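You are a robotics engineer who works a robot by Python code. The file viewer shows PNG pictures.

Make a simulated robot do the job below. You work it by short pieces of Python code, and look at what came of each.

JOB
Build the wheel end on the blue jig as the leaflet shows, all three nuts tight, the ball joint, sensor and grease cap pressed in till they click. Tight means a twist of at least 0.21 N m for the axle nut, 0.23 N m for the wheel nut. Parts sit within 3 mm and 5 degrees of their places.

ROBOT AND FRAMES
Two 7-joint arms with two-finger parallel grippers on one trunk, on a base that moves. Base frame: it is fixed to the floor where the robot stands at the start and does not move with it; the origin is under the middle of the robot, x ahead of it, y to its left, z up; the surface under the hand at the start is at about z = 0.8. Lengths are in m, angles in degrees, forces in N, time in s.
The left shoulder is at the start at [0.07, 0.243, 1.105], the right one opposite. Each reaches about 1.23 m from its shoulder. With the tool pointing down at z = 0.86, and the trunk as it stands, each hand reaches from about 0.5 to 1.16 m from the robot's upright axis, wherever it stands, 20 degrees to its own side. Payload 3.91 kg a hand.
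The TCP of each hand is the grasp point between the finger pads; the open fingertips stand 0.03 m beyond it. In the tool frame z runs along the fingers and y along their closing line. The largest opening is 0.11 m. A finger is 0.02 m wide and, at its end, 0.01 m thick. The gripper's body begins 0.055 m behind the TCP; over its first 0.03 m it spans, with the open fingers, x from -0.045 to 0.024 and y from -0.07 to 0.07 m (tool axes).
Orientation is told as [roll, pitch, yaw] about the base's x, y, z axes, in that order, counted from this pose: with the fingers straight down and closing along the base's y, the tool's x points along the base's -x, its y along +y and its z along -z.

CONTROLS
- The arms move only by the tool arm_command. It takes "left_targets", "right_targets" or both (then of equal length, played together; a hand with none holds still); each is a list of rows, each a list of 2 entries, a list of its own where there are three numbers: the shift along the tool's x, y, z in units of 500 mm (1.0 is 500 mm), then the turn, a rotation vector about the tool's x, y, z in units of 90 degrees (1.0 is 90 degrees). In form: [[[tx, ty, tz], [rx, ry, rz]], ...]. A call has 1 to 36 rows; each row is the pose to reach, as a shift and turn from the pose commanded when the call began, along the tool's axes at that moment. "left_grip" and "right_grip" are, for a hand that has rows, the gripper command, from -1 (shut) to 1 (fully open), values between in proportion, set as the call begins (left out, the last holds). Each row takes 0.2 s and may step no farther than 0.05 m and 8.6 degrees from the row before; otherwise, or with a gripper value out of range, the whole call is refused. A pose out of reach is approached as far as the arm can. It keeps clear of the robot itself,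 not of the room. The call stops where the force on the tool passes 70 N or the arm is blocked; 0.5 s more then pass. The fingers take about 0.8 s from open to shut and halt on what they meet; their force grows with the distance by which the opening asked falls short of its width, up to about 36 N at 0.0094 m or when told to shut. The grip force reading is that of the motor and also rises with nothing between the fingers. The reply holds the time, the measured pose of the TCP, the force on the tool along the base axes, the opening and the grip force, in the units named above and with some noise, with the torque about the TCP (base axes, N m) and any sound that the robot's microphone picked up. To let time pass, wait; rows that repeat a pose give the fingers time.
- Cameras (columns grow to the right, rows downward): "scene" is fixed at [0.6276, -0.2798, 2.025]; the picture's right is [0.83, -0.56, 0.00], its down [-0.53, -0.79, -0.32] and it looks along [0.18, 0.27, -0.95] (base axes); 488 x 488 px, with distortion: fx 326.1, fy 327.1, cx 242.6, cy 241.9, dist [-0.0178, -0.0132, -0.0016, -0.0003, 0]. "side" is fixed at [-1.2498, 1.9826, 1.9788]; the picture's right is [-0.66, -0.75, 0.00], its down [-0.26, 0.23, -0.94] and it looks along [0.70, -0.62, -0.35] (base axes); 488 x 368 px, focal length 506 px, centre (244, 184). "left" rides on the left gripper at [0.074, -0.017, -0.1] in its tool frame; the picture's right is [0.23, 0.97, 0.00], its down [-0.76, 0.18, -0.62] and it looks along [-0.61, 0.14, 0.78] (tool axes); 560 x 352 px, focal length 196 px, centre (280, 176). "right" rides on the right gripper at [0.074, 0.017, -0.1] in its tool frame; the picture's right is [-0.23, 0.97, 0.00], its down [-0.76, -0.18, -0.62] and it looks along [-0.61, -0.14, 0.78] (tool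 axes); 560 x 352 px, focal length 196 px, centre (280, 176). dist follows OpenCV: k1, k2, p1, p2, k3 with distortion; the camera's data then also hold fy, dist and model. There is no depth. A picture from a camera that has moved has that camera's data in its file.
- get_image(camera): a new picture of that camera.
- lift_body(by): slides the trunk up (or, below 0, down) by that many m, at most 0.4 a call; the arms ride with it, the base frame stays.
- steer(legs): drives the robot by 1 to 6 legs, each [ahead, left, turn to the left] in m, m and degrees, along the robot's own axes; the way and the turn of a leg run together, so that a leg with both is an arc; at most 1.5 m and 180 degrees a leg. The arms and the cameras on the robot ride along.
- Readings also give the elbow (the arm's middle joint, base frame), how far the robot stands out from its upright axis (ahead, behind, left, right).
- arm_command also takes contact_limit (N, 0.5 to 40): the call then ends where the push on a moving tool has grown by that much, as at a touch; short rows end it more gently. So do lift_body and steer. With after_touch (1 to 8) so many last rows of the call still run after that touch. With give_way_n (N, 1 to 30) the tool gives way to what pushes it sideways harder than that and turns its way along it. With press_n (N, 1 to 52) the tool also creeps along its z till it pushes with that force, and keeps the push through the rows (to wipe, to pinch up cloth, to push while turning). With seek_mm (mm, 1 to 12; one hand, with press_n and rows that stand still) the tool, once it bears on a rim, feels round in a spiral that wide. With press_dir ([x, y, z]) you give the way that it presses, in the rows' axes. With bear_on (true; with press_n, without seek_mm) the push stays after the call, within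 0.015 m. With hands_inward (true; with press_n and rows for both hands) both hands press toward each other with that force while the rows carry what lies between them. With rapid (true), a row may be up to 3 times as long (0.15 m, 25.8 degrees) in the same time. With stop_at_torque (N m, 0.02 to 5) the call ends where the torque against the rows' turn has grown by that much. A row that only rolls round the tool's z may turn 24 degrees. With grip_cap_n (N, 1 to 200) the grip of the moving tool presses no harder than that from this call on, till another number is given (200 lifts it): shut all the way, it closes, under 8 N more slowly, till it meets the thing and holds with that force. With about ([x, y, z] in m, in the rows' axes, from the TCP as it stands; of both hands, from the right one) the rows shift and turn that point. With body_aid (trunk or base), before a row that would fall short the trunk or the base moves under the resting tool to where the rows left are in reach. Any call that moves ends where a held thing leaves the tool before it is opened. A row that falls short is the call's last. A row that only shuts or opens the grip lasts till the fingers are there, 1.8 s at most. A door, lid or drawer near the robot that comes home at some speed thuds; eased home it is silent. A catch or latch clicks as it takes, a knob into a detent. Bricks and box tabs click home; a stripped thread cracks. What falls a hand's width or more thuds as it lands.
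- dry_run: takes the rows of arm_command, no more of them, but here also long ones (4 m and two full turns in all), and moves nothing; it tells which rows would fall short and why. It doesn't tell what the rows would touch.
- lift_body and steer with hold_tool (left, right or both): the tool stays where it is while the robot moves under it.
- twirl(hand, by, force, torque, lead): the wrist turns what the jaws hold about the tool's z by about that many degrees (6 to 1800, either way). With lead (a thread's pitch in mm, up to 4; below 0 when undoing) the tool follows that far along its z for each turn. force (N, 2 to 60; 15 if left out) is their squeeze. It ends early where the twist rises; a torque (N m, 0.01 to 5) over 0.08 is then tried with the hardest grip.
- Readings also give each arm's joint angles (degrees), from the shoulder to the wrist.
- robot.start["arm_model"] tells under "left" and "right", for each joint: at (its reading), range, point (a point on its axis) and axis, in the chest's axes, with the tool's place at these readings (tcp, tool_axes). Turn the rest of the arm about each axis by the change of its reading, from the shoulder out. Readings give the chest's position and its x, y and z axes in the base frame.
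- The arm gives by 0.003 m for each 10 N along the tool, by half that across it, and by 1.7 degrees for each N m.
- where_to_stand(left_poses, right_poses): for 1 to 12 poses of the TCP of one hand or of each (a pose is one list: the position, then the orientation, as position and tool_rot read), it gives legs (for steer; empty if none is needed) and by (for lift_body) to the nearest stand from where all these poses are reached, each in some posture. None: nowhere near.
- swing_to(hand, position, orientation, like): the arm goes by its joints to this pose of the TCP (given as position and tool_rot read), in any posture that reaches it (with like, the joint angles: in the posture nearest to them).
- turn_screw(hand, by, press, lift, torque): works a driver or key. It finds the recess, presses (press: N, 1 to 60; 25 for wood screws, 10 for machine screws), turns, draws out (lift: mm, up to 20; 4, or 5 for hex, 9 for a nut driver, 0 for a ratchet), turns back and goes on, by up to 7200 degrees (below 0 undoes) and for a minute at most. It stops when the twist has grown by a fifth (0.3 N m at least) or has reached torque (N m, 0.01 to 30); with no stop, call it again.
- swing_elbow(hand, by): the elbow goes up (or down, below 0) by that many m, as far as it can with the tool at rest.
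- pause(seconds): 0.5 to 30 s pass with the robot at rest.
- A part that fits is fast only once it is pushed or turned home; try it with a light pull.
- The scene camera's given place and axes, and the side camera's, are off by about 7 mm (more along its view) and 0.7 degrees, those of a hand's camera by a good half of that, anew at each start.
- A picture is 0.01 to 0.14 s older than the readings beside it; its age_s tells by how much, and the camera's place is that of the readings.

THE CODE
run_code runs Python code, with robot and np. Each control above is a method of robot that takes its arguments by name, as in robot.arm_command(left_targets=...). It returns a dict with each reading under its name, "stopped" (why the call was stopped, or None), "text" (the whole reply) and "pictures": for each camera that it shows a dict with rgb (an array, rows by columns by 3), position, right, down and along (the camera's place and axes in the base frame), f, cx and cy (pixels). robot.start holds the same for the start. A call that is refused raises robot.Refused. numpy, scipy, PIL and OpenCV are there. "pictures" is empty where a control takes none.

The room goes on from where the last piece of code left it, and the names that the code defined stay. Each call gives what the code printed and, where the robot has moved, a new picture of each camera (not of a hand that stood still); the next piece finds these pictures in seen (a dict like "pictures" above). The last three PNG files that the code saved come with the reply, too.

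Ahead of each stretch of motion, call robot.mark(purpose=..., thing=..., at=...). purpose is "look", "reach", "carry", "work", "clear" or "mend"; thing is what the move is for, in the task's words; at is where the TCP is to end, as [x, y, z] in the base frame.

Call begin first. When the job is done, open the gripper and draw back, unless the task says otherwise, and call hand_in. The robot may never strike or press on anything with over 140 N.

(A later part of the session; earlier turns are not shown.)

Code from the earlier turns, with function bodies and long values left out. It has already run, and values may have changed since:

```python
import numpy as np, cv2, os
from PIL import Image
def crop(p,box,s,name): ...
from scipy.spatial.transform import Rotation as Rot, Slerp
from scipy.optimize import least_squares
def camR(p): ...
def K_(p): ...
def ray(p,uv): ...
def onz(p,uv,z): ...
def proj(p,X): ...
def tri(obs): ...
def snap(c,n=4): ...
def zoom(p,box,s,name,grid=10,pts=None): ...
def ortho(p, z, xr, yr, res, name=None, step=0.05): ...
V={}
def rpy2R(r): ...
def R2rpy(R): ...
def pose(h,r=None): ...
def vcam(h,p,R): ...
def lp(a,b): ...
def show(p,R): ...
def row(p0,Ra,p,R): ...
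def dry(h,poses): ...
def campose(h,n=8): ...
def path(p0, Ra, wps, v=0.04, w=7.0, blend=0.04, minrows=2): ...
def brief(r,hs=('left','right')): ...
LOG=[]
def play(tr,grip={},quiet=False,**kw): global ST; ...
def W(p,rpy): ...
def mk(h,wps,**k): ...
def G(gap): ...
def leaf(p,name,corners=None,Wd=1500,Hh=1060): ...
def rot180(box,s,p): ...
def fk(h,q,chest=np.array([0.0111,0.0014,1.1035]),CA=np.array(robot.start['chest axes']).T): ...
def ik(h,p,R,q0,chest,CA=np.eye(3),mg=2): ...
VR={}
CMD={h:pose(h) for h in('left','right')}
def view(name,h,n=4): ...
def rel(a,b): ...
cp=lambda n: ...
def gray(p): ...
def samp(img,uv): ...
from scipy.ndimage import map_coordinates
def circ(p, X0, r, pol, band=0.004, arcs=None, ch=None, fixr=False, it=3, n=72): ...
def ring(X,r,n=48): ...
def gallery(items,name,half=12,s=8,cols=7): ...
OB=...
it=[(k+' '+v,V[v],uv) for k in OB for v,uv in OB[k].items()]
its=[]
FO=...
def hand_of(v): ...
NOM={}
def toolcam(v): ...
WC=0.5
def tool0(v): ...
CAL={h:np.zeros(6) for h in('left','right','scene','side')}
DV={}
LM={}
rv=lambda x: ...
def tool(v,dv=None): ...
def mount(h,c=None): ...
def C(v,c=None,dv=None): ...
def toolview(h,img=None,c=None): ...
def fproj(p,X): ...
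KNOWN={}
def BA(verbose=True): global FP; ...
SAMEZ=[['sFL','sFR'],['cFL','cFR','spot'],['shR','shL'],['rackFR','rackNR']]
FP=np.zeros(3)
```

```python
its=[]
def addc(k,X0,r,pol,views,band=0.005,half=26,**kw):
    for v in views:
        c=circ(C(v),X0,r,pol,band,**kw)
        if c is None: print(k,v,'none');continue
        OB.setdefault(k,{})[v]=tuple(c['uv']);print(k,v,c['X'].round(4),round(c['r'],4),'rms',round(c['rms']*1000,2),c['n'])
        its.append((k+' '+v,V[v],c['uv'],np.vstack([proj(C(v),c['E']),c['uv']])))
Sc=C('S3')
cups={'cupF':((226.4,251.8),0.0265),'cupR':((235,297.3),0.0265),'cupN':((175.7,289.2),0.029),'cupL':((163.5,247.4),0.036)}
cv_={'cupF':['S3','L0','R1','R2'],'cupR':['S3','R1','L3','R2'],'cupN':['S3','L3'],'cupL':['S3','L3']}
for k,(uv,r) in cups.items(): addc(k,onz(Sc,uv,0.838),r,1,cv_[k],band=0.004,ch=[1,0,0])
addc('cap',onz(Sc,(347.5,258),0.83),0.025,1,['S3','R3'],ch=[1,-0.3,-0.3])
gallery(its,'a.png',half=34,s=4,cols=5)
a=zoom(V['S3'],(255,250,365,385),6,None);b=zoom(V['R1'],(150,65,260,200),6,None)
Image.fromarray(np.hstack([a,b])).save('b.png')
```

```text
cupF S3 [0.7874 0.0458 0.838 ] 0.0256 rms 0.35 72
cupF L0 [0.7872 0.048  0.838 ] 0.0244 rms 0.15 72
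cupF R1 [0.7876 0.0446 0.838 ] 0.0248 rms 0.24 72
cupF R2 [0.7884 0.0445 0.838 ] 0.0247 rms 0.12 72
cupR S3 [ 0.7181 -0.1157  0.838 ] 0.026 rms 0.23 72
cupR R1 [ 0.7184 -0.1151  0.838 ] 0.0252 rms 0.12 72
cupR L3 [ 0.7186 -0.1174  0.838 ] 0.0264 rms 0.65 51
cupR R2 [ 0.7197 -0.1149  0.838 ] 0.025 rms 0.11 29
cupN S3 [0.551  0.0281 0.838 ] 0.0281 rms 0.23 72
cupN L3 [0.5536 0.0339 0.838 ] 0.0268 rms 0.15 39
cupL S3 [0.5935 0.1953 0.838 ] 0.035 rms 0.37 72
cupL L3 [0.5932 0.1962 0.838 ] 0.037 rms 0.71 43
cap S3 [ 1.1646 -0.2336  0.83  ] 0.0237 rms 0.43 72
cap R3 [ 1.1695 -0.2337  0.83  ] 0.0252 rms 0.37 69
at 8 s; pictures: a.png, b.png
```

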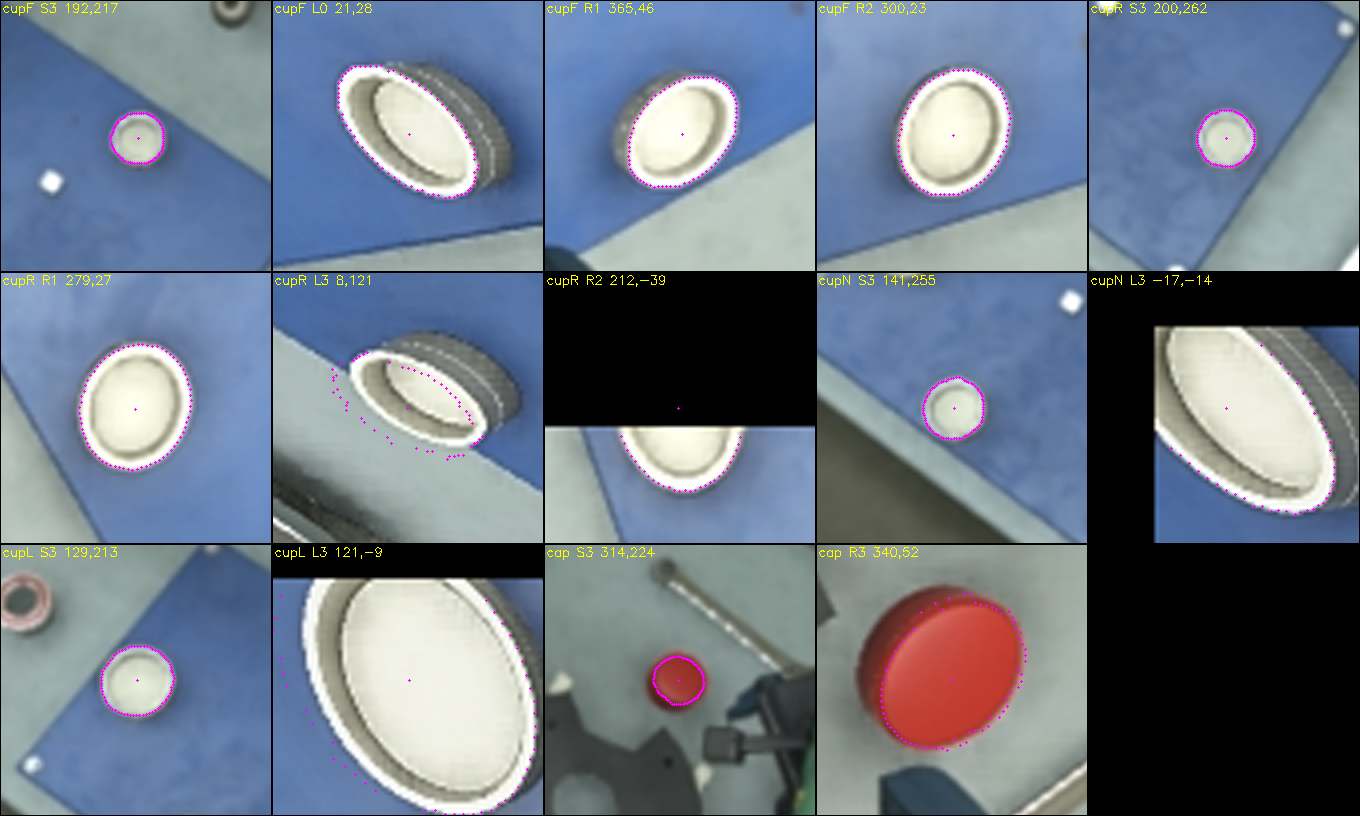

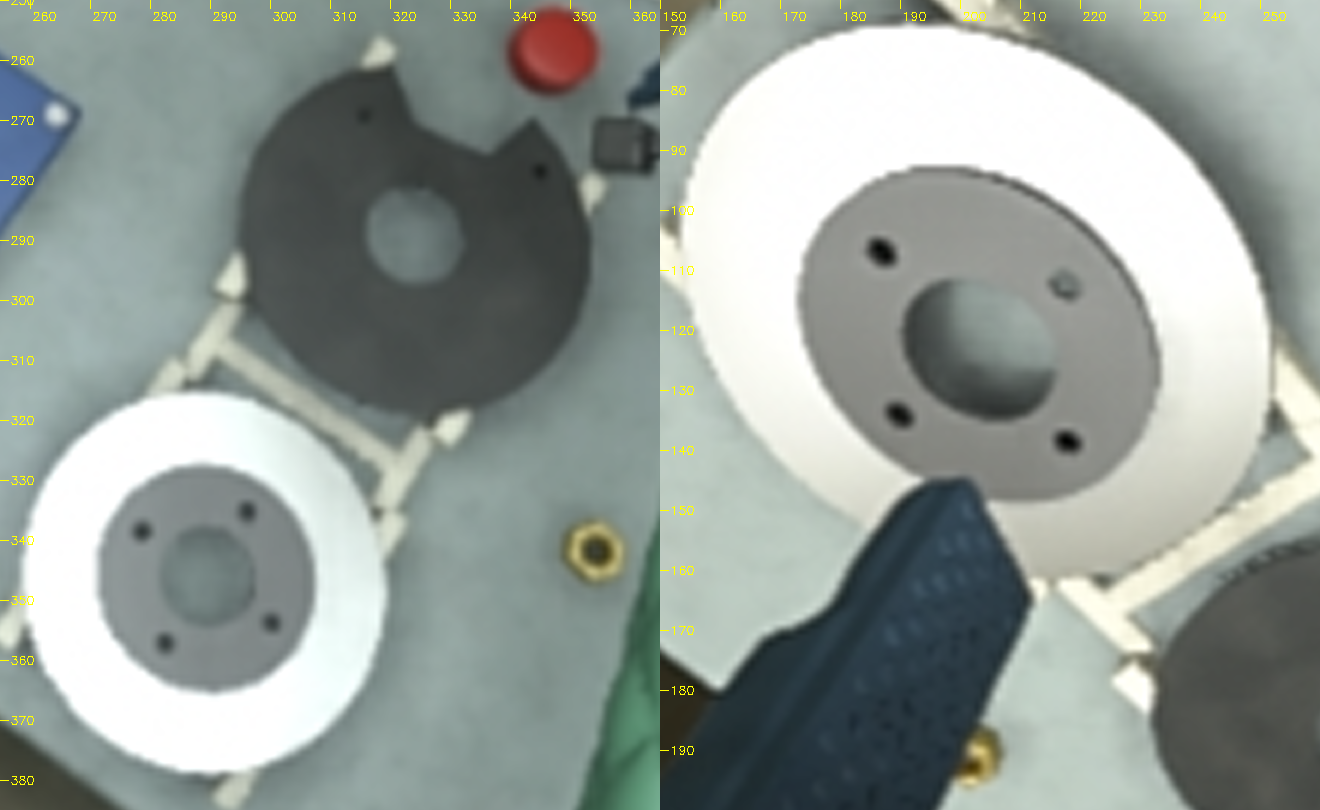

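```python
its=[]
for k,(uv,r) in cups.items(): addc(k,onz(Sc,uv,0.8435),r-0.0012,1,cv_[k],band=0.004,ch=[1,0,0])
del OB['cap']
OB.update({
 'dhF':{'S3':(296.2,335.1),'R1':(217.9,138.5),'R2':(116,57.5)},
 'dhL':{'S3':(278.7,338.5),'R1':(217.5,112.4),'R2':(117,18.3)},
 'dhN':{'S3':(282.5,357.1),'R1':(186.9,106.9)},
 'dhR':{'S3':(300.2,353.8),'R1':(190,134),'R2':(74.6,37)},
 'shTipR':{'S3':(343.8,269.6),'R3':(345,69.5)},
 'shInR':{'S3':(336.8,275.9),'R3':(331.7,43.2)},
 'tabNR':{'S3':(333.7,426.3),'R1':(95,132.7)},
})
it=[(k+' '+v,V[v],uv) for k in ['dhF','dhL','dhN','dhR','shTipR','shInR','tabNR'] for v,uv in OB[k].items()]
gallery(it,'b.png');gallery(its,'a.png',half=34,s=4,cols=5)
SAMEZ=[['sFL','sFR'],['cFL','cFR','spot'],['shR','shL','shTipR','shInR'],['rackFR','rackNR'],['dhF','dhL','dhN','dhR']]
BA()
```

```text
cupF S3 [0.7867 0.0442 0.8435] 0.0255 rms 0.35 72
cupF L0 [0.7857 0.0445 0.8435] 0.0253 rms 1.15 55
cupF R1 [0.7858 0.0419 0.8435] 0.0245 rms 0.23 72
cupF R2 [0.7879 0.0431 0.8435] 0.0244 rms 0.12 72
cupR S3 [ 0.7176 -0.1165  0.8435] 0.0259 rms 0.23 72
cupR R1 [ 0.7175 -0.1157  0.8435] 0.0248 rms 0.12 72
cupR L3 [ 0.7181 -0.1208  0.8435] 0.0261 rms 0.84 52
cupR R2 [ 0.7252 -0.117   0.8435] 0.0194 rms 0.47 30
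cupN S3 [0.5514 0.0266 0.8435] 0.028 rms 0.23 72
cupN L3 [0.5488 0.0293 0.8435] 0.029 rms 0.47 26
cupL S3 [0.5936 0.1931 0.8435] 0.0349 rms 0.36 72
cupL L3 [0.5923 0.1942 0.8435] 0.0366 rms 0.68 41
  big R1 cupR [-0.   1.2]
  big R2 cupR [ 0.1 -4.7]
finger left [[-0.1, 0.3], [0.0, -0.5], [0.3, -0.5], [-0.1, 1.2]]
finger right [[0.0, 0.0], [0.3, 0.2], [-0.1, 0.1], [-0.3, -0.4]]
left [-0.26  1.29 -0.02  0.22  0.01 -0.15] +- [0.93 0.51 1.52 0.25 0.15 0.13]
right [-6.64 -0.35  1.88 -0.17 -0.01  0.14] +- [0.81 0.49 1.5  0.2  0.15 0.11]
scene [  6.32  -0.26 -12.94  -0.12   0.63  -0.01] +- [5.3  4.75 2.28 0.21 0.23 0.1 ]
side [ 0. -0. -0. -0.  0. -0.] +- [ 6.   6.  12.   0.6  0.6  0.6]
fp [-0.4   0.31 -0.28] cost 52.6
L0 [-0.05  0.02  0.37 -0.08 -0.03 -0.04] cam-read [1.3 0.5 0.5]
L3 [ 0.   -0.11 -0.94  0.07  0.02  0.05] cam-read [-0.3 -0.6 -0.1]
R1 [ 0.44  0.29  0.27  0.06 -0.05  0.  ] cam-read [ 0.8  0.3 -1.8]
R2 [-0.4  -0.11  0.13 -0.06  0.03 -0.  ] cam-read [ 0.4  0.8 -0.7]
R3 [-0.03 -0.04 -0.1   0.   -0.   -0.03] cam-read [0.2 0.3 0.6]
sFL [0.7341 0.2867 0.8116] [1.2 0.7 2.2]
sFR [ 0.8803 -0.0902  0.8116] [1.4 0.9 2.2]
cFL [0.7409 0.3005 0.8098] [1.3 1.2 2.1]
cFR [ 0.8955 -0.0971  0.8098] [1.5 0.9 2.1]
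spot [0.7564 0.1015 0.8098] [1.2 0.7 2.1]
peg [0.7033 0.0582 0.8195] [1.1 0.8 2.1]
shR [ 1.1117 -0.2935  0.8239] [1.3 1.  2.9]
shL [ 1.0401 -0.2019  0.8239] [1.9 1.1 2.9]
anut [ 0.9945 -0.4945  0.8123] [1.3 1.4 2.7]
span [ 1.243  -0.1383  0.8054] [2.8 1.9 4.3]
sens [0.7657 0.5052 0.8614] [1.7 1.5 3.4]
rackFR [0.8189 0.4937 0.834 ] [1.9 1.3 3.2]
rackNR [0.7349 0.4614 0.834 ] [1.4 1.1 3.2]
kball [0.9805 0.2842 0.8464] [1.7 0.9 2.5]
cupF [0.7932 0.0425 0.8373] [1.2 0.7 2.1]
cupR [ 0.7246 -0.1181  0.8419] [1.3 0.8 2.5]
cupN [0.5551 0.0273 0.838 ] [1.2 1.4 2.4]
cupL [0.5978 0.1932 0.8397] [1.1 1.2 2.6]
dhF [ 0.8304 -0.3544  0.8361] [1.3 1.2 2.1]
dhL [ 0.7721 -0.3287  0.8361] [1.2 1.1 2.1]
dhN [ 0.7466 -0.3869  0.8361] [1.2 1.3 2.1]
dhR [ 0.8048 -0.4126  0.8361] [1.3 1.3 2.1]
shTipR [ 1.1301 -0.2636  0.8239] [1.4 1.  2.9]
shInR [ 1.0907 -0.2667  0.824 ] [1.2 1.  2.9]
tabNR [ 0.7626 -0.672   0.793 ] [1.6 2.3 3.5]
at 8 s; pictures: b.png, a.png
```

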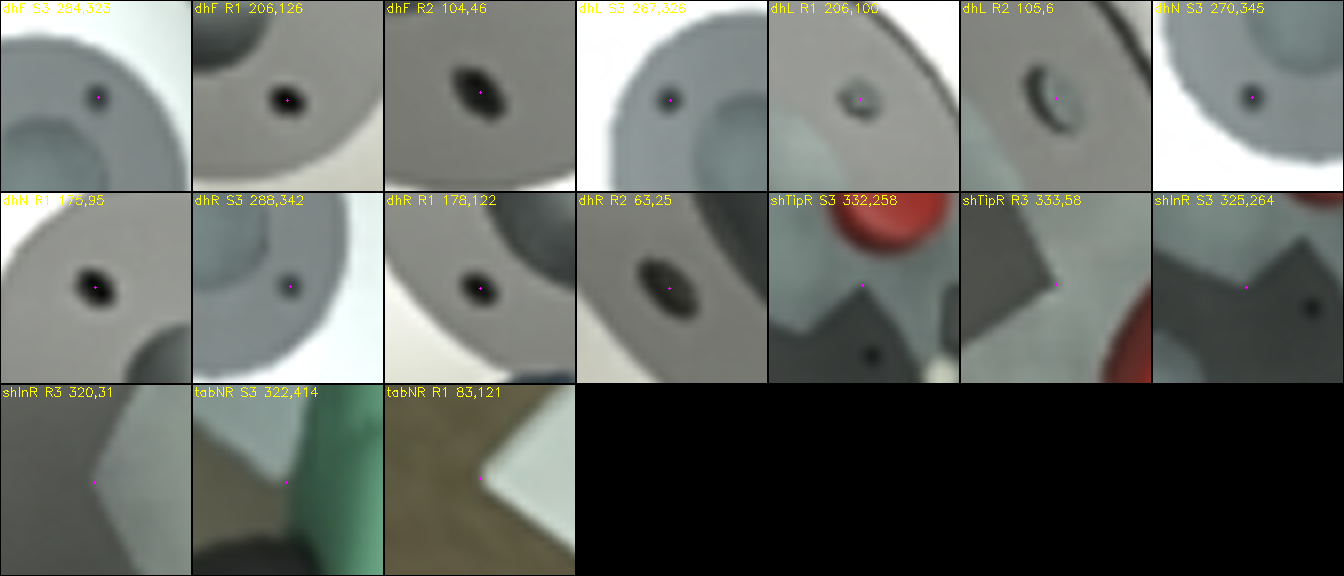

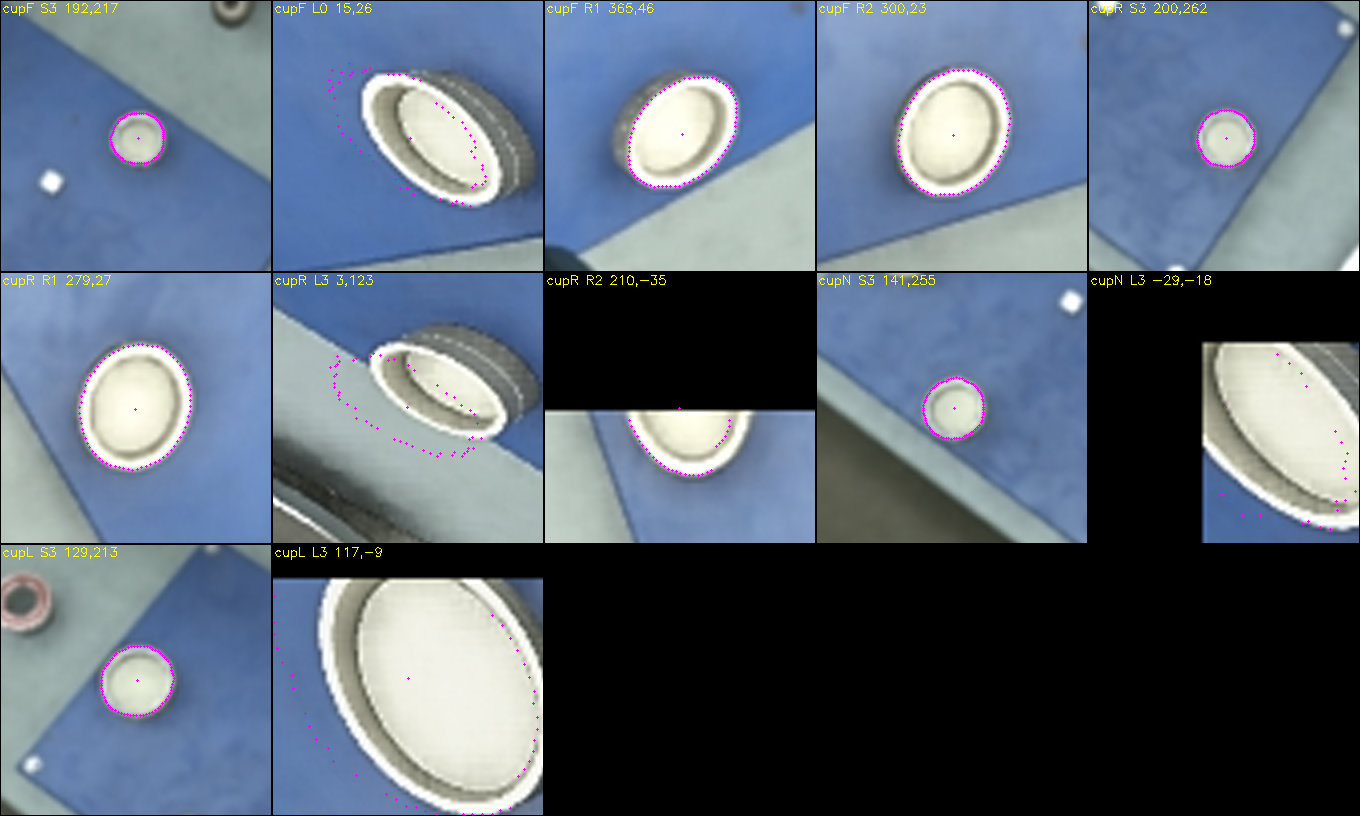

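```python
its=[];Sc=C('S3')
for k,(uv,r) in cups.items(): addc(k,onz(Sc,uv,0.828),r-0.0012,1,cv_[k],band=0.004,ch=[1,0,0])
gallery(its,'a.png',half=34,s=4,cols=5)
BA()
a=zoom(V['R3'],(260,125,315,205),12,None,5);b=zoom(V['S1'],(365,260,420,340),12,None,5)
Image.fromarray(np.hstack([a,b])).save('b.png')
```

```text
cupF S3 [0.7945 0.0462 0.828 ] 0.0258 rms 0.35 72
cupF L0 [0.7959 0.0426 0.828 ] 0.0249 rms 0.23 72
cupF R1 [0.7963 0.0468 0.828 ] 0.0253 rms 0.25 72
cupF R2 [0.7948 0.0451 0.828 ] 0.0253 rms 0.12 72
cupR S3 [ 0.7241 -0.116   0.828 ] 0.0262 rms 0.24 72
cupR R1 [ 0.7253 -0.1163  0.828 ] 0.0257 rms 0.12 72
cupR L3 [ 0.7257 -0.1179  0.828 ] 0.0253 rms 0.24 72
cupR R2 [ 0.724  -0.1175  0.828 ] 0.0256 rms 0.12 29
cupN S3 [0.5565 0.0293 0.828 ] 0.0283 rms 0.14 72
cupN L3 [0.5587 0.0272 0.828 ] 0.0273 rms 0.14 39
cupL S3 [0.5998 0.1973 0.828 ] 0.0352 rms 0.36 72
cupL L3 [0.601 0.195 0.828] 0.0343 rms 0.13 53
finger left [[-0.1, 0.4], [0.1, -0.5], [0.2, -0.5], [-0.2, 1.1]]
finger right [[-0.1, 0.0], [0.2, 0.2], [-0.0, 0.1], [-0.2, -0.3]]
left [ 0.22  1.66 -0.25  0.12 -0.15 -0.17] +- [0.93 0.49 1.53 0.24 0.13 0.12]
right [-6.43 -0.37  1.93 -0.24  0.02  0.15] +- [0.82 0.48 1.51 0.19 0.14 0.11]
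scene [  6.19   1.09 -11.64  -0.05   0.67  -0.  ] +- [5.24 4.71 2.21 0.21 0.22 0.1 ]
side [-0. -0.  0. -0. -0. -0.] +- [ 6.   6.  12.   0.6  0.6  0.6]
fp [-0.38  0.38 -0.26] cost 18.4
L0 [ 0.02 -0.1   0.17 -0.02 -0.01 -0.01] cam-read [1.3 0.5 0.5]
L3 [-0.1   0.05 -0.27 -0.    0.02  0.02] cam-read [-0.3 -0.6 -0.1]
R1 [ 0.26  0.25  0.06  0.05 -0.05  0.02] cam-read [ 0.8  0.3 -1.8]
R2 [-0.21 -0.15  0.15 -0.06  0.03 -0.01] cam-read [ 0.4  0.8 -0.7]
R3 [ 0.01  0.   -0.15  0.01 -0.01 -0.04] cam-read [0.2 0.3 0.6]
sFL [0.7344 0.2862 0.8124] [1.2 0.7 2.1]
sFR [ 0.8802 -0.0904  0.8124] [1.4 0.8 2.2]
cFL [0.7414 0.3002 0.8103] [1.3 1.1 2.1]
cFR [ 0.8957 -0.097   0.8103] [1.4 0.9 2.1]
spot [0.7566 0.1012 0.8103] [1.2 0.7 2.1]
peg [0.7031 0.0572 0.8211] [1.1 0.8 2. ]
shR [ 1.112  -0.2934  0.824 ] [1.3 1.  2.9]
shL [ 1.0406 -0.2019  0.824 ] [1.9 1.  2.9]
anut [ 0.9949 -0.4942  0.8127] [1.2 1.4 2.6]
span [ 1.243  -0.1385  0.8061] [2.8 1.9 4.3]
sens [0.7663 0.5051 0.8611] [1.6 1.4 3.2]
rackFR [0.8197 0.4934 0.8336] [1.9 1.2 3. ]
rackNR [0.7354 0.4613 0.8336] [1.4 1.  3. ]
kball [0.9802 0.2837 0.8472] [1.7 0.9 2.4]
cupF [0.795  0.0448 0.8313] [1.1 0.7 2. ]
cupR [ 0.7246 -0.1168  0.8319] [1.  0.8 2.3]
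cupN [0.5582 0.0281 0.831 ] [1.1 1.3 2.2]
cupL [0.6009 0.1956 0.8312] [1.1 1.  2.4]
dhF [ 0.8309 -0.3544  0.8359] [1.3 1.1 2.1]
dhL [ 0.7726 -0.3287  0.8359] [1.2 1.1 2.1]
dhN [ 0.7469 -0.3869  0.8359] [1.2 1.2 2.1]
dhR [ 0.8052 -0.4126  0.8359] [1.2 1.3 2.1]
shTipR [ 1.1303 -0.2636  0.824 ] [1.4 1.  2.9]
shInR [ 1.0909 -0.2667  0.824 ] [1.2 1.  2.9]
tabNR [ 0.7629 -0.6711  0.7938] [1.6 2.3 3.4]
at 8 s; pictures: a.png, b.png
```

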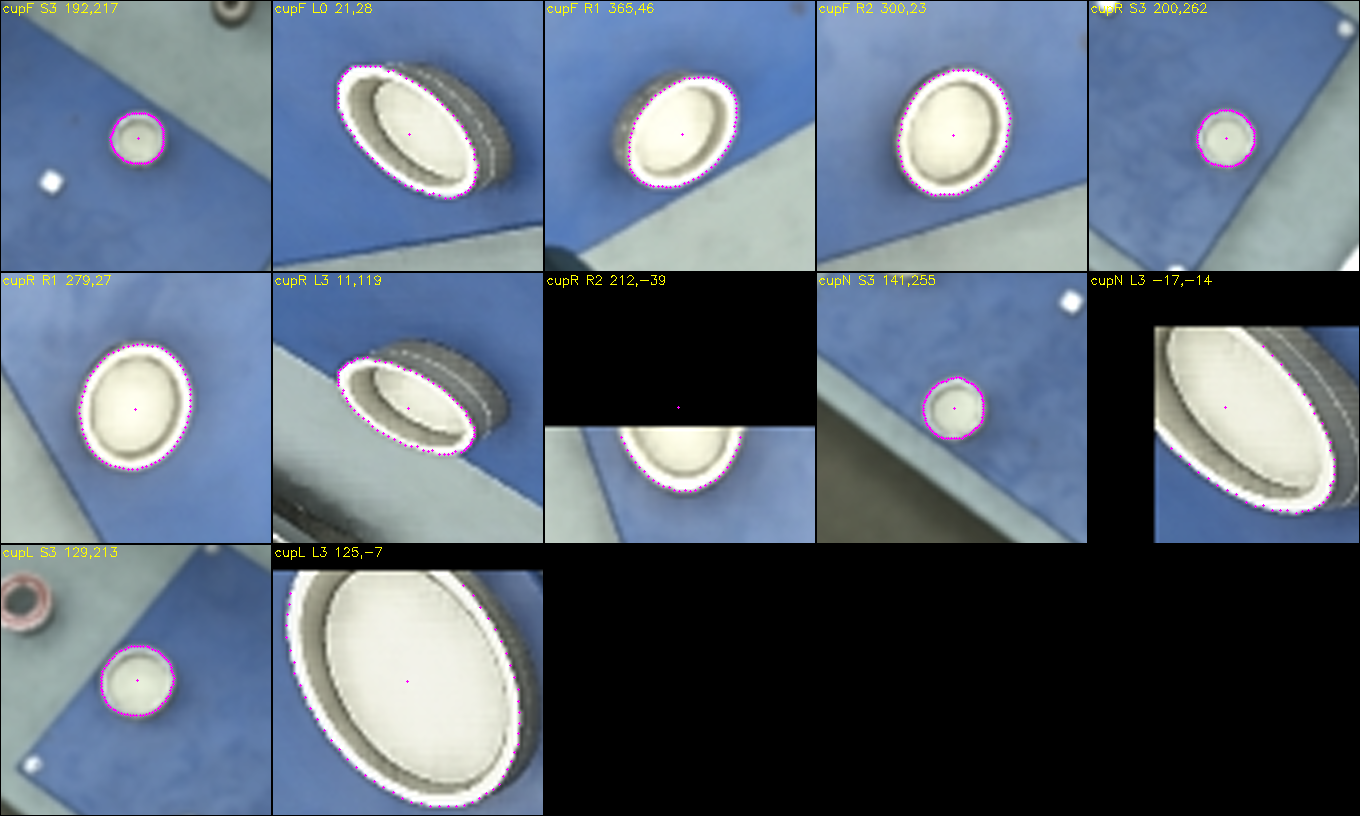

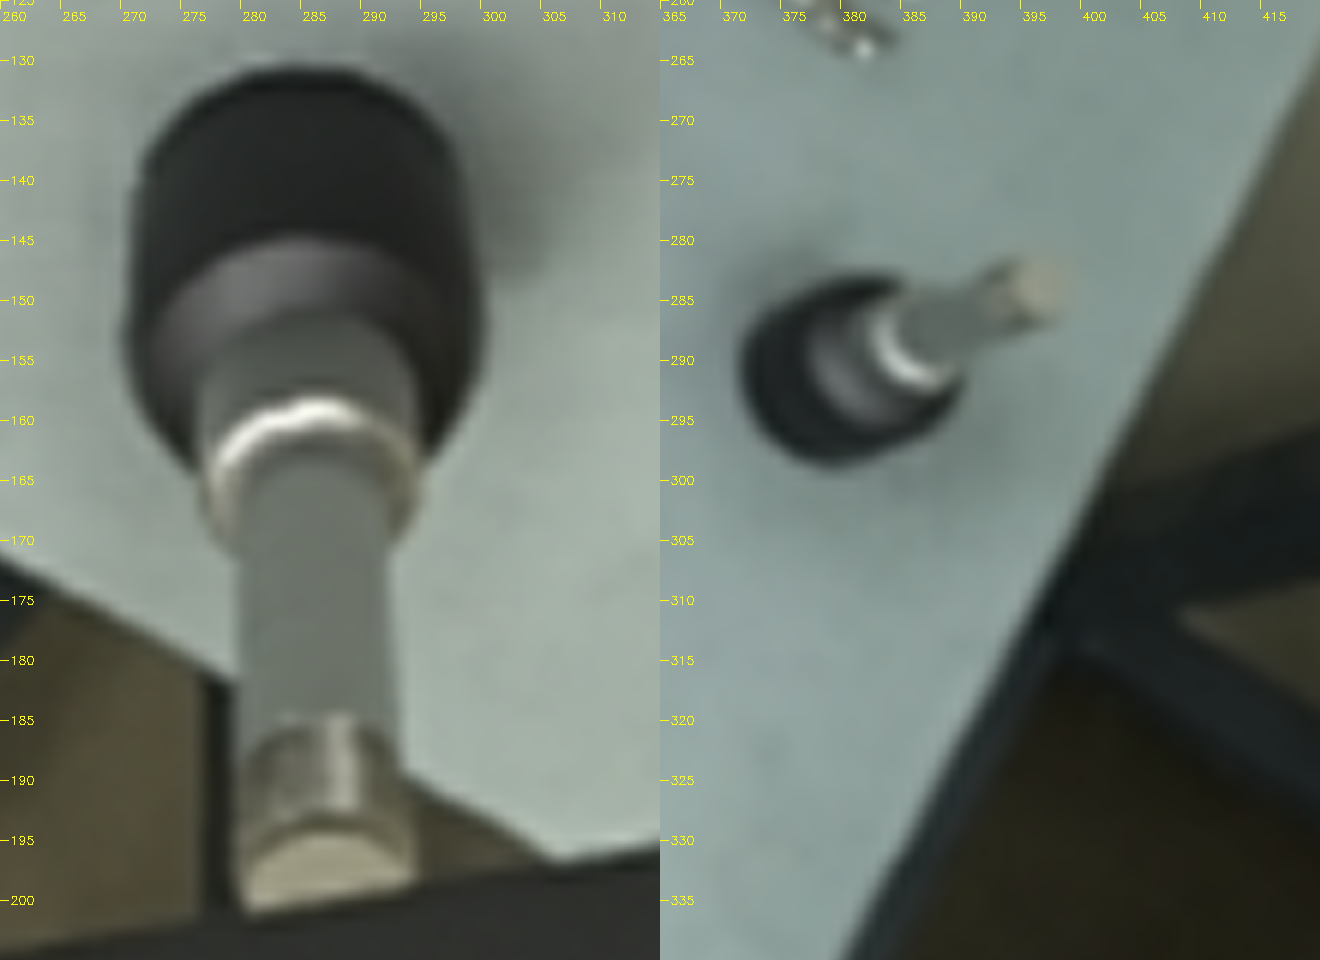

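```python
R3=C('R3');Sc=C('S1')
print('top',tri([(R3,(287.2,200.3)),(Sc,(396.4,284.2))]))
X0=onz(R3,(285,143),0.8);print(X0)
c=circ(R3,X0,0.026,-1,0.005,arcs=[(80,220)]);print(c['X'],c['r'],c['rms'])
c2=circ(Sc,c['X'],0.026,-1,0.005,arcs=[(100,250)]);print(c2['X'],c2['r'],c2['rms'])
def zat(p,uv,XY):
    d=ray(p,uv)[0];o=p['position'];t=((np.array(XY[:2])-o[:2])@d[:2])/(d[:2]@d[:2]);X=o+t*d;return X[2],np.linalg.norm(X[:2]-XY[:2])
for nm,uv in [('top',(287.2,200.3)),('thread start',(286.7,191)),('shoulder',(285.8,166.5)),('base top',(285.3,153.5))]: print(nm,zat(R3,uv,c['X']))
print(zat(Sc,(396.4,284.2),c['X']))
for v,pts in (('L3',[(115.8,120.9),(121.6,115.1),(130.9,122.9),(125,128.4)]),('R1',[(404.7,18.3),(416.4,10.4),(418.6,21.2),(407.7,28.3)])):
    Q=onz(C(v),pts,0.821);E=np.roll(Q,-1,0)-Q;print(v,Q.mean(0),np.linalg.norm(E,axis=1),np.degrees(np.arctan2(E[:,1],E[:,0]))%90)
d=LM['sFL']-LM['sFR'];JY=np.degrees(np.arctan2(d[1],d[0]))-90;print('jig yaw',JY)
ex=np.array([np.cos(np.radians(JY)),np.sin(np.radians(JY)),0]);ey=np.array([-ex[1],ex[0],0])
for k in ['cupF','cupR','cupN','cupL','sFL','sFR']: d=LM[k]-LM['peg'];print(k,round(d@ex,4),round(d@ey,4),round(np.linalg.norm(d[:2]),4))
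```

```text
top (array([ 1.1922, -0.4055,  0.9572]), [array([-0.6, -0.3]), array([ 0.1, -0.2])])
[ 1.1956 -0.4063  0.8   ]
[ 1.1962 -0.4067  0.8   ] 0.02739036730818593 0.00011836969889604879
[ 1.1967 -0.4063  0.8   ] 0.027600233987091497 0.00015113873589101337
top (np.float64(0.9537899331943064), np.float64(0.0001689541816570735))
thread start (np.float64(0.935556433976382), np.float64(0.00034510099587440295))
shoulder (np.float64(0.8766697327692479), np.float64(0.00022509425226715455))
base top (np.float64(0.8368143176159079), np.float64(0.00018450466592262408))
(np.float64(0.9481675168873975), np.float64(0.0003200770773639333))
L3 [0.7037 0.0567 0.821 ] [0.0181 0.0164 0.0182 0.0164] [22.2831 21.8981 22.0165 21.6145]
R1 [0.7035 0.0576 0.821 ] [0.0186 0.0173 0.0177 0.0173] [20.3938 21.7775 20.2021 24.7757]
jig yaw 21.16178732719554
cupF 0.0812 -0.0447 0.0927
cupR -0.0427 -0.17 0.1753
cupN -0.1456 0.0252 0.1478
cupL -0.0454 0.1661 0.1721
sFL 0.1119 0.2023 0.2312
sFR 0.1119 -0.2016 0.2306
at 8 s; pictures: none, as the robot has not moved
```

```python
def sync(h,v=None):
    CMD[h]=tool(v) if v else pose(h)
sync('right','R3')
AX=np.array([1.1963,-0.4066])
wp=[W((*AX,1.015),(0,0,-20)),W((*AX,0.917),(0,0,-20))]
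print(dry('right',wp))
robot.mark(purpose='reach',thing='axle',at=[*AX,0.917])
r=play({'right':mk('right',wp,v=0.03,blend=0.025)},grip={'right':G(0.06)})
view('R4','right')
R4=C('R4')
c=circ(R4,(*AX,0.8),0.0274,-1,0.005,arcs=[(90,210)],fixr=True);print(c['X'],c['r'],c['rms'],tool('R4')[0])
zoom(R4,(200,40,380,215),6,'a.png',10,pts=proj(R4,np.vstack([ring((*AX,0.8),0.0274),ring((*AX,0.877),0.0145),ring((*AX,0.9),0.009)])))
```

```text
every row is in reach
t=10.4 stopped=None
 right p=[1.1979, -0.4056, 0.9138] rpy=[-0.1, 0.1, -20.1] F=[0.4, -0.2, -1.1] T=[0.02, -0.01, -0.01] gap=0.0599 gf=0.1
   q=[89.4, 48.6, -86.6, 52.0, -92.2, 91.5, -138.2] elbow=[0.7092, -0.5602, 1.0993]
 right joints allow a turn about the tool's z of: [310.0, -30.0]
   meas-cmd right [ 1.6  1.  -3.2] [-0.06  0.13 -0.1 ]
R4 mount [  73.2   17.2 -100. ] [-0.08  0.15 -0.11]
[ 1.1926 -0.4084  0.8   ] 0.0274 0.0010078945613990788 [ 1.198  -0.4058  0.9138]
at 10 s; pictures: scene, right, side, a.png
```

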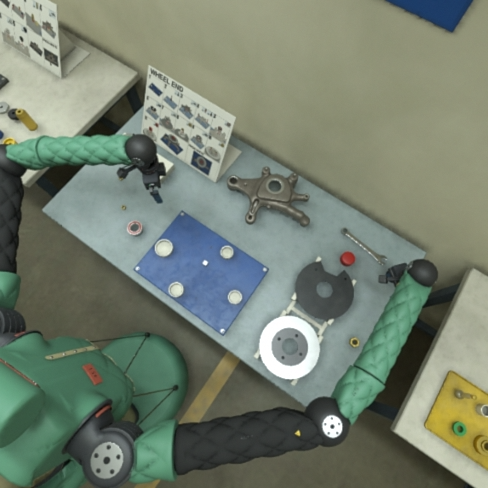

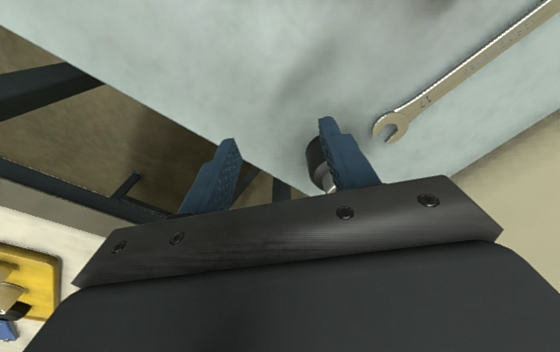

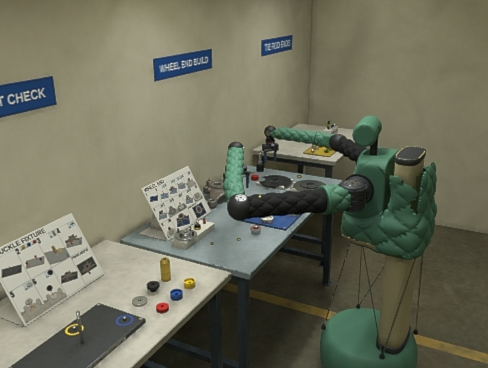

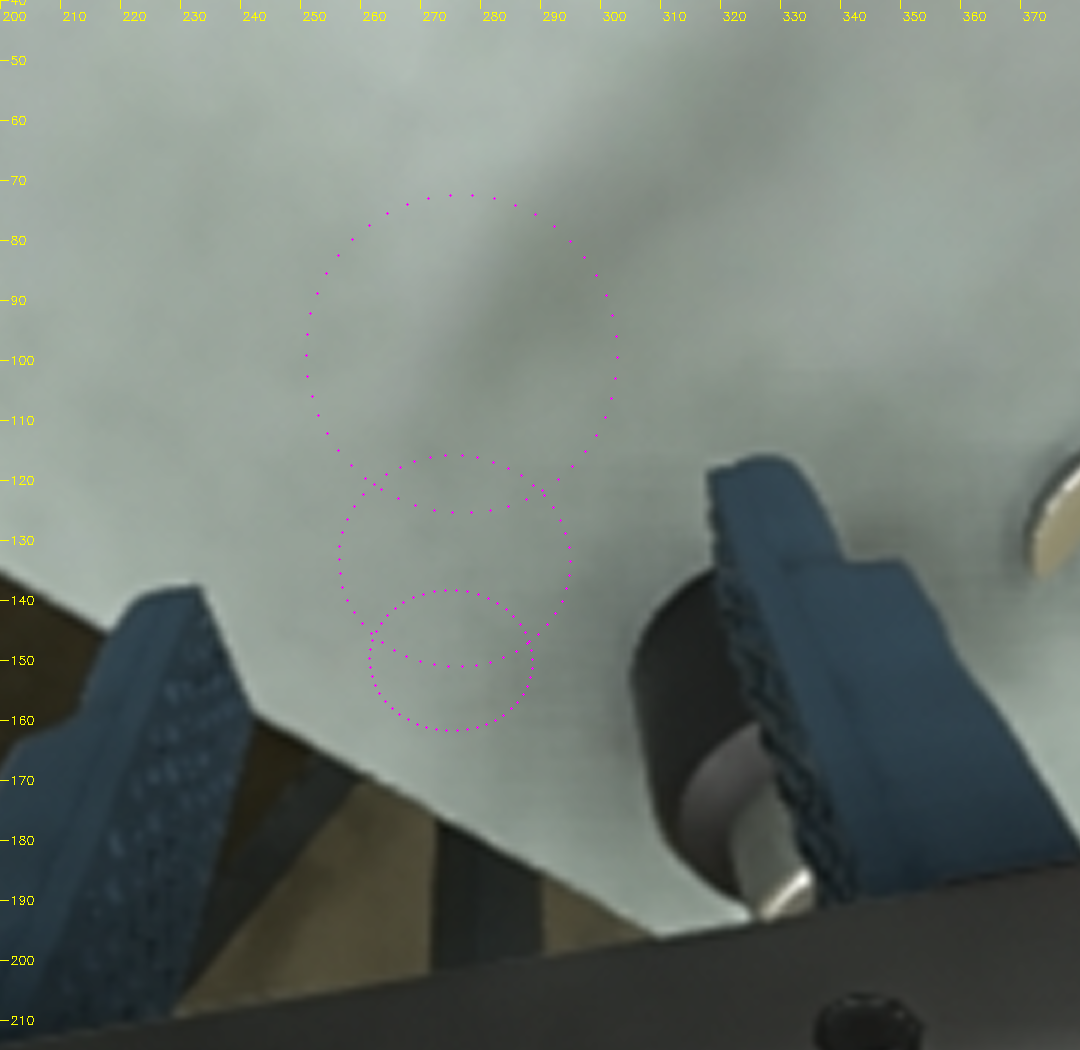

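```python
view('S4','scene',8);view('D4','side',8)
a=zoom(V['S4'],(345,230,445,330),6,None);b=zoom(V['S1'],(345,230,445,330),6,None)
c=zoom(V['D4'],(230,115,330,215),6,None);d=zoom(V['D0'],(230,115,330,215),6,None)
Image.fromarray(np.vstack([np.hstack([a,b]),np.hstack([c,d])])).save('a.png')
print(LOG[-1]['text'])
X0=onz(R4,(328,155),0.8);print(X0)
zoom(R4,(0,0,560,240),2.6,'b.png',20,pts=proj(R4,np.vstack([ring(X0,0.0274),LM['span']])))
print(onz(R4,(388,128),0.805),onz(C('R3'),(346,157),0.805))
print(onz(R4,(309,196.5),0.8),onz(C('R3'),(306,197),0.8))
```

```text
clock: 10.4
left_position: [0.7001, 0.3313, 1.0403]
left_tool_rot: [0.1, 0.2, -25.0]
left_ft_force: [0.3, 0.4, 0.7]
left_ft_torque: [0.01, 0.01, -0.01]
left_finger_gap: 0.1098
left_finger_force: 0.1
left_joint angles: [90.0, 49.5, -74.7, 110.1, 94.8, -104.2, 17.8]
left_elbow: [0.3088, 0.6311, 1.1113]
right_position: [1.1979, -0.4056, 0.9138]
right_tool_rot: [-0.1, 0.1, -20.1]
right_ft_force: [0.4, -0.2, -1.1]
right_ft_torque: [0.02, -0.01, -0.01]
right_finger_gap: 0.0599
right_finger_force: 0.1
right_joint angles: [89.4, 48.6, -86.6, 52.0, -92.2, 91.5, -138.2]
right_elbow: [0.7092, -0.5602, 1.0993]
right joints allow a turn about the tool's z of: [310.0, -30.0]
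trunk travel left (down, up): [-0.549, 0.391]
robot x, y, heading: [0.0786, -0.109, 18.4]
stands out: [1.021, 0.27, 0.719, 0.712]
chest position: [0.0916, -0.1067, 1.0991]
chest axes: [[0.9491, 0.3148, -0.0106], [-0.3148, 0.9492, 0.0013], [0.0105, 0.0021, 0.9999]]
[ 1.2881 -0.3898  0.8   ]
[ 1.2888 -0.3174  0.805 ] [ 1.2884 -0.3187  0.805 ]
[ 1.3404 -0.445   0.8   ] [ 1.3492 -0.4433  0.8   ]
at 10 s; pictures: a.png, b.png
```

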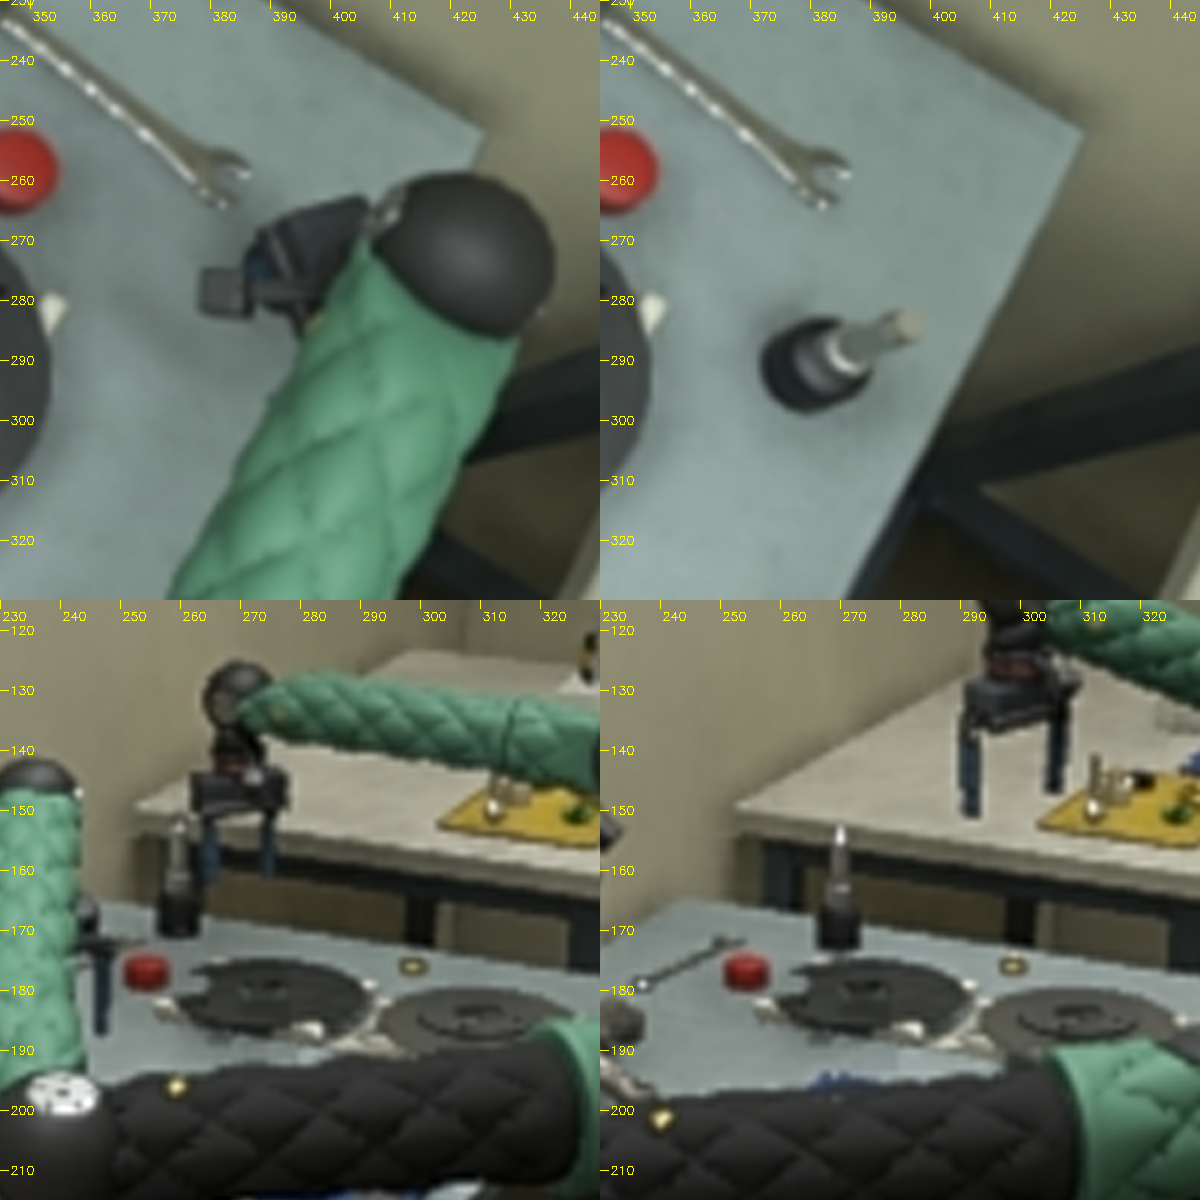

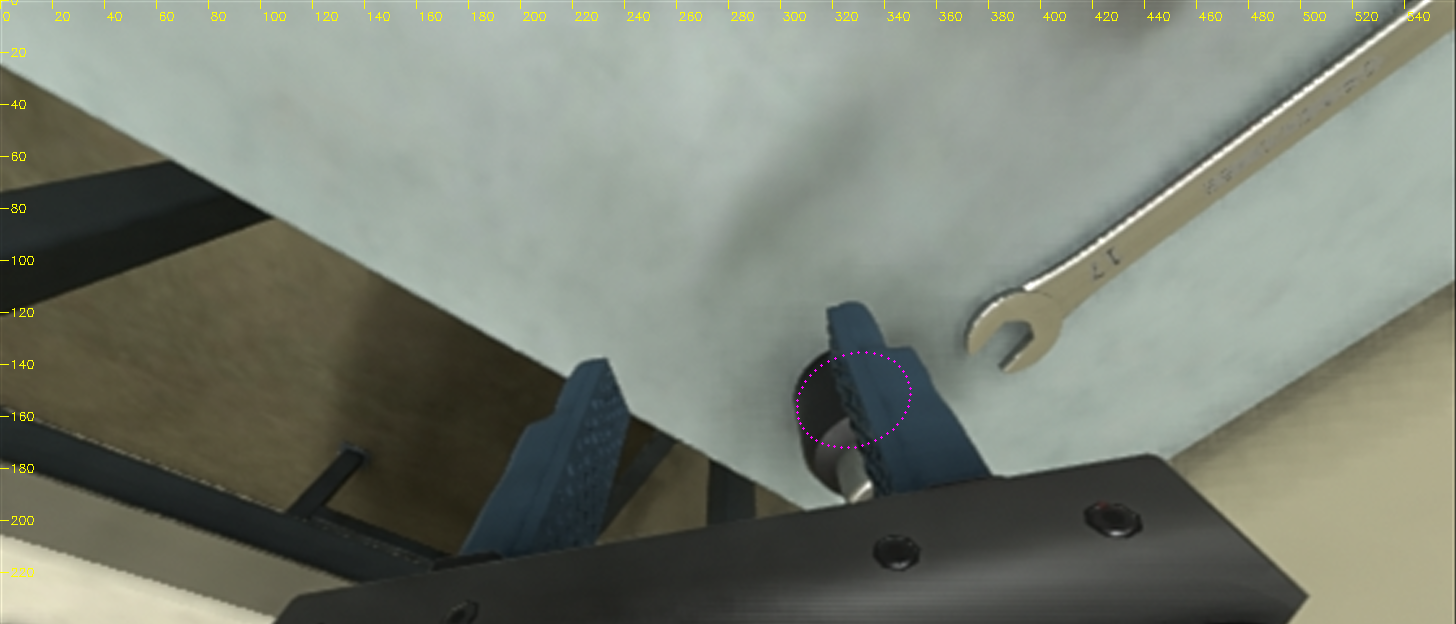

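```python
c=circ(R4,(1.286,-0.39,0.8),0.0274,-1,0.005,arcs=[(200,265)],fixr=True);print(c['X'],c['rms'])
A2=c['X'][:2]
zoom(R4,(290,110,360,210),10,'a.png',10,pts=proj(R4,np.vstack([ring((*A2,0.8),0.0274),ring((*A2,0.837),0.0274),ring((*A2,0.877),0.0145),c['E']])))
sync('right','R4')
for yaw in(-20,-35,-50):
    print(yaw,dry('right',[W((1.23,-0.37,0.922),(0,0,yaw)),W((*A2,0.922),(0,0,yaw)),W((*A2,0.97),(0,0,yaw))]))
```

```text
[ 1.2835 -0.3895  0.8   ] 0.00015854533875226187
-20 right hand would fall short: row 2, 3 (row 2: the arm is stretched; short by 0.018 m and 0.0 degrees; no clear posture reaches the last pose from here; it does with the base 0.2 m ahead and 0.0 to the left; with body_aid the robot looks for a place from which the rows are in reach)
-35 right hand would fall short: row 2, 3 (row 2: the arm is stretched; short by 0.019 m and 0.0 degrees; no clear posture reaches the last pose from here; it does with the base 0.2 m ahead and 0.0 to the left; it does with the tool turned by [5.0, -30.0, 0.0] degrees about the base axes; with body_aid the robot looks for a place from which the rows are in reach)
-50 right hand would fall short: row 2, 3 (row 2: the arm is stretched; short by 0.02 m and 0.0 degrees; no clear posture reaches the last pose from here; it does with the base 0.2 m ahead and 0.0 to the left; it does with the tool turned by [-3.0, -30.0, 0.0] degrees about the base axes; with body_aid the robot looks for a place from which the rows are in reach)
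at 10 s; pictures: scene, side, a.png
```

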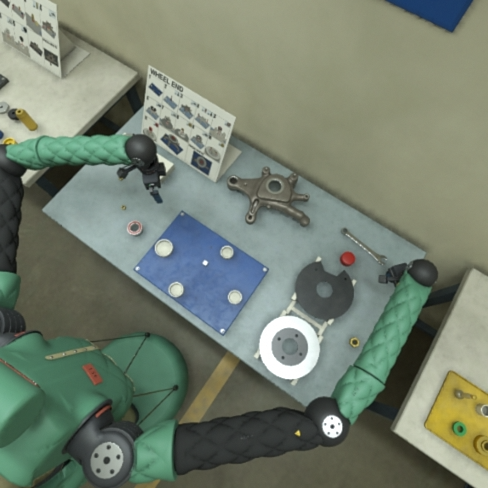

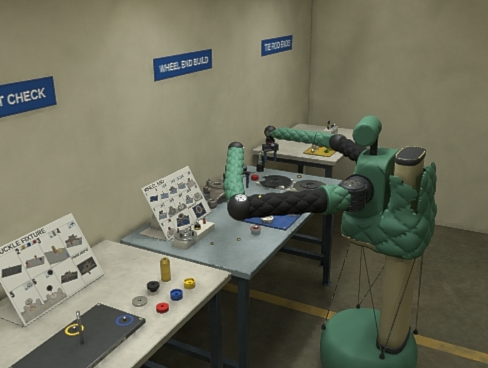

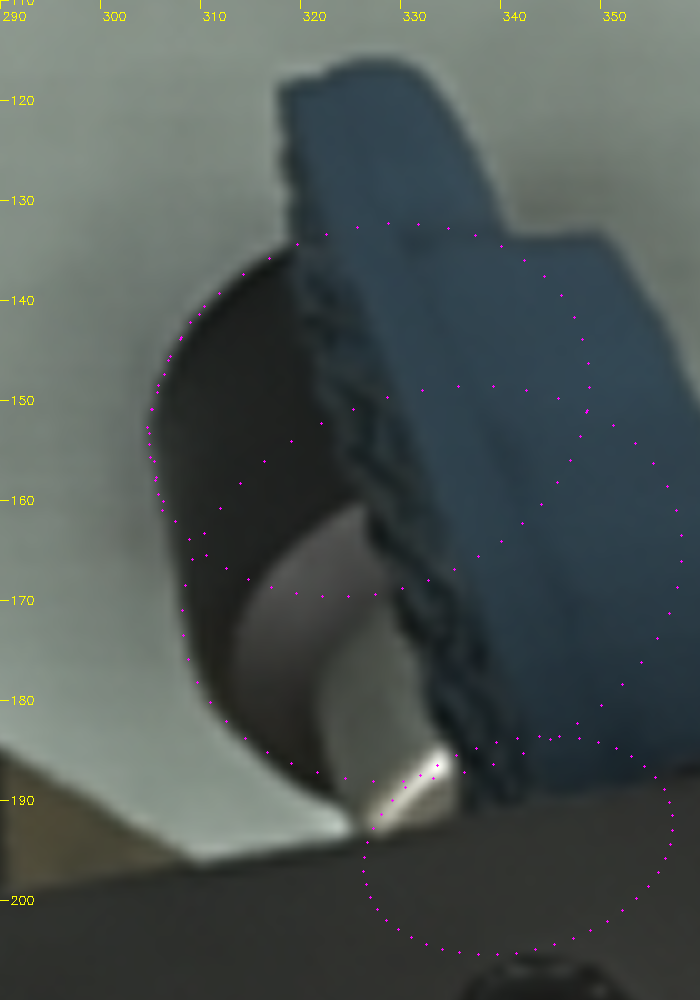

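```python
robot.mark(purpose='mend',thing='axle',at=[*A2,0.92])
ST=robot.steer(legs=[[0.055,0,0]]);print(brief(ST));print(ST['robot x, y, heading'])
view('R5','right');view('L5','left');sync('right','R5');sync('left','L5')
R5=C('R5')
c=circ(R5,(*A2,0.8),0.0274,-1,0.005,arcs=[(100,225)],fixr=True);print(c['X'],c['rms'],tool('R5')[0])
zoom(R5,(200,60,400,215),6,'a.png',10,pts=proj(R5,np.vstack([ring(c['X'],0.0274),ring((*c['X'][:2],0.877),0.0145),c['E']])))
print(dry('right',[W((*c['X'][:2],0.92),(0,0,-20))]))
```

```text
t=12.1 stopped=None
 left p=[0.7528, 0.3495, 1.0386] rpy=[0.0, 0.2, -25.0] F=[-0.3, -0.4, 0.9] T=[0.0, 0.01, 0.01] gap=0.1098 gf=0.0
   q=[89.9, 49.4, -74.7, 110.0, 94.8, -104.2, 17.8] elbow=[0.3616, 0.6508, 1.1108]
 right p=[1.2489, -0.3884, 0.9138] rpy=[0.2, 0.6, -20.0] F=[0.0, 0.7, -0.6] T=[0.01, 0.0, 0.01] gap=0.0599 gf=0.0
   q=[89.3, 48.5, -86.5, 51.7, -91.8, 91.8, -138.5] elbow=[0.762, -0.541, 1.0978]
 
[0.1327, -0.0924, 18.4]
R5 mount [ 73.6  17.6 -97.5] [-0.07  0.22 -0.01]
L5 mount [ 74.  -19.1 -99.6] [-0.02  0.07 -0.04]
[ 1.2816 -0.3885  0.8   ] 0.00012404084566888449 [ 1.2488 -0.3883  0.9125]
every row is in reach
at 12 s; pictures: scene, right, left, side, a.png
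```

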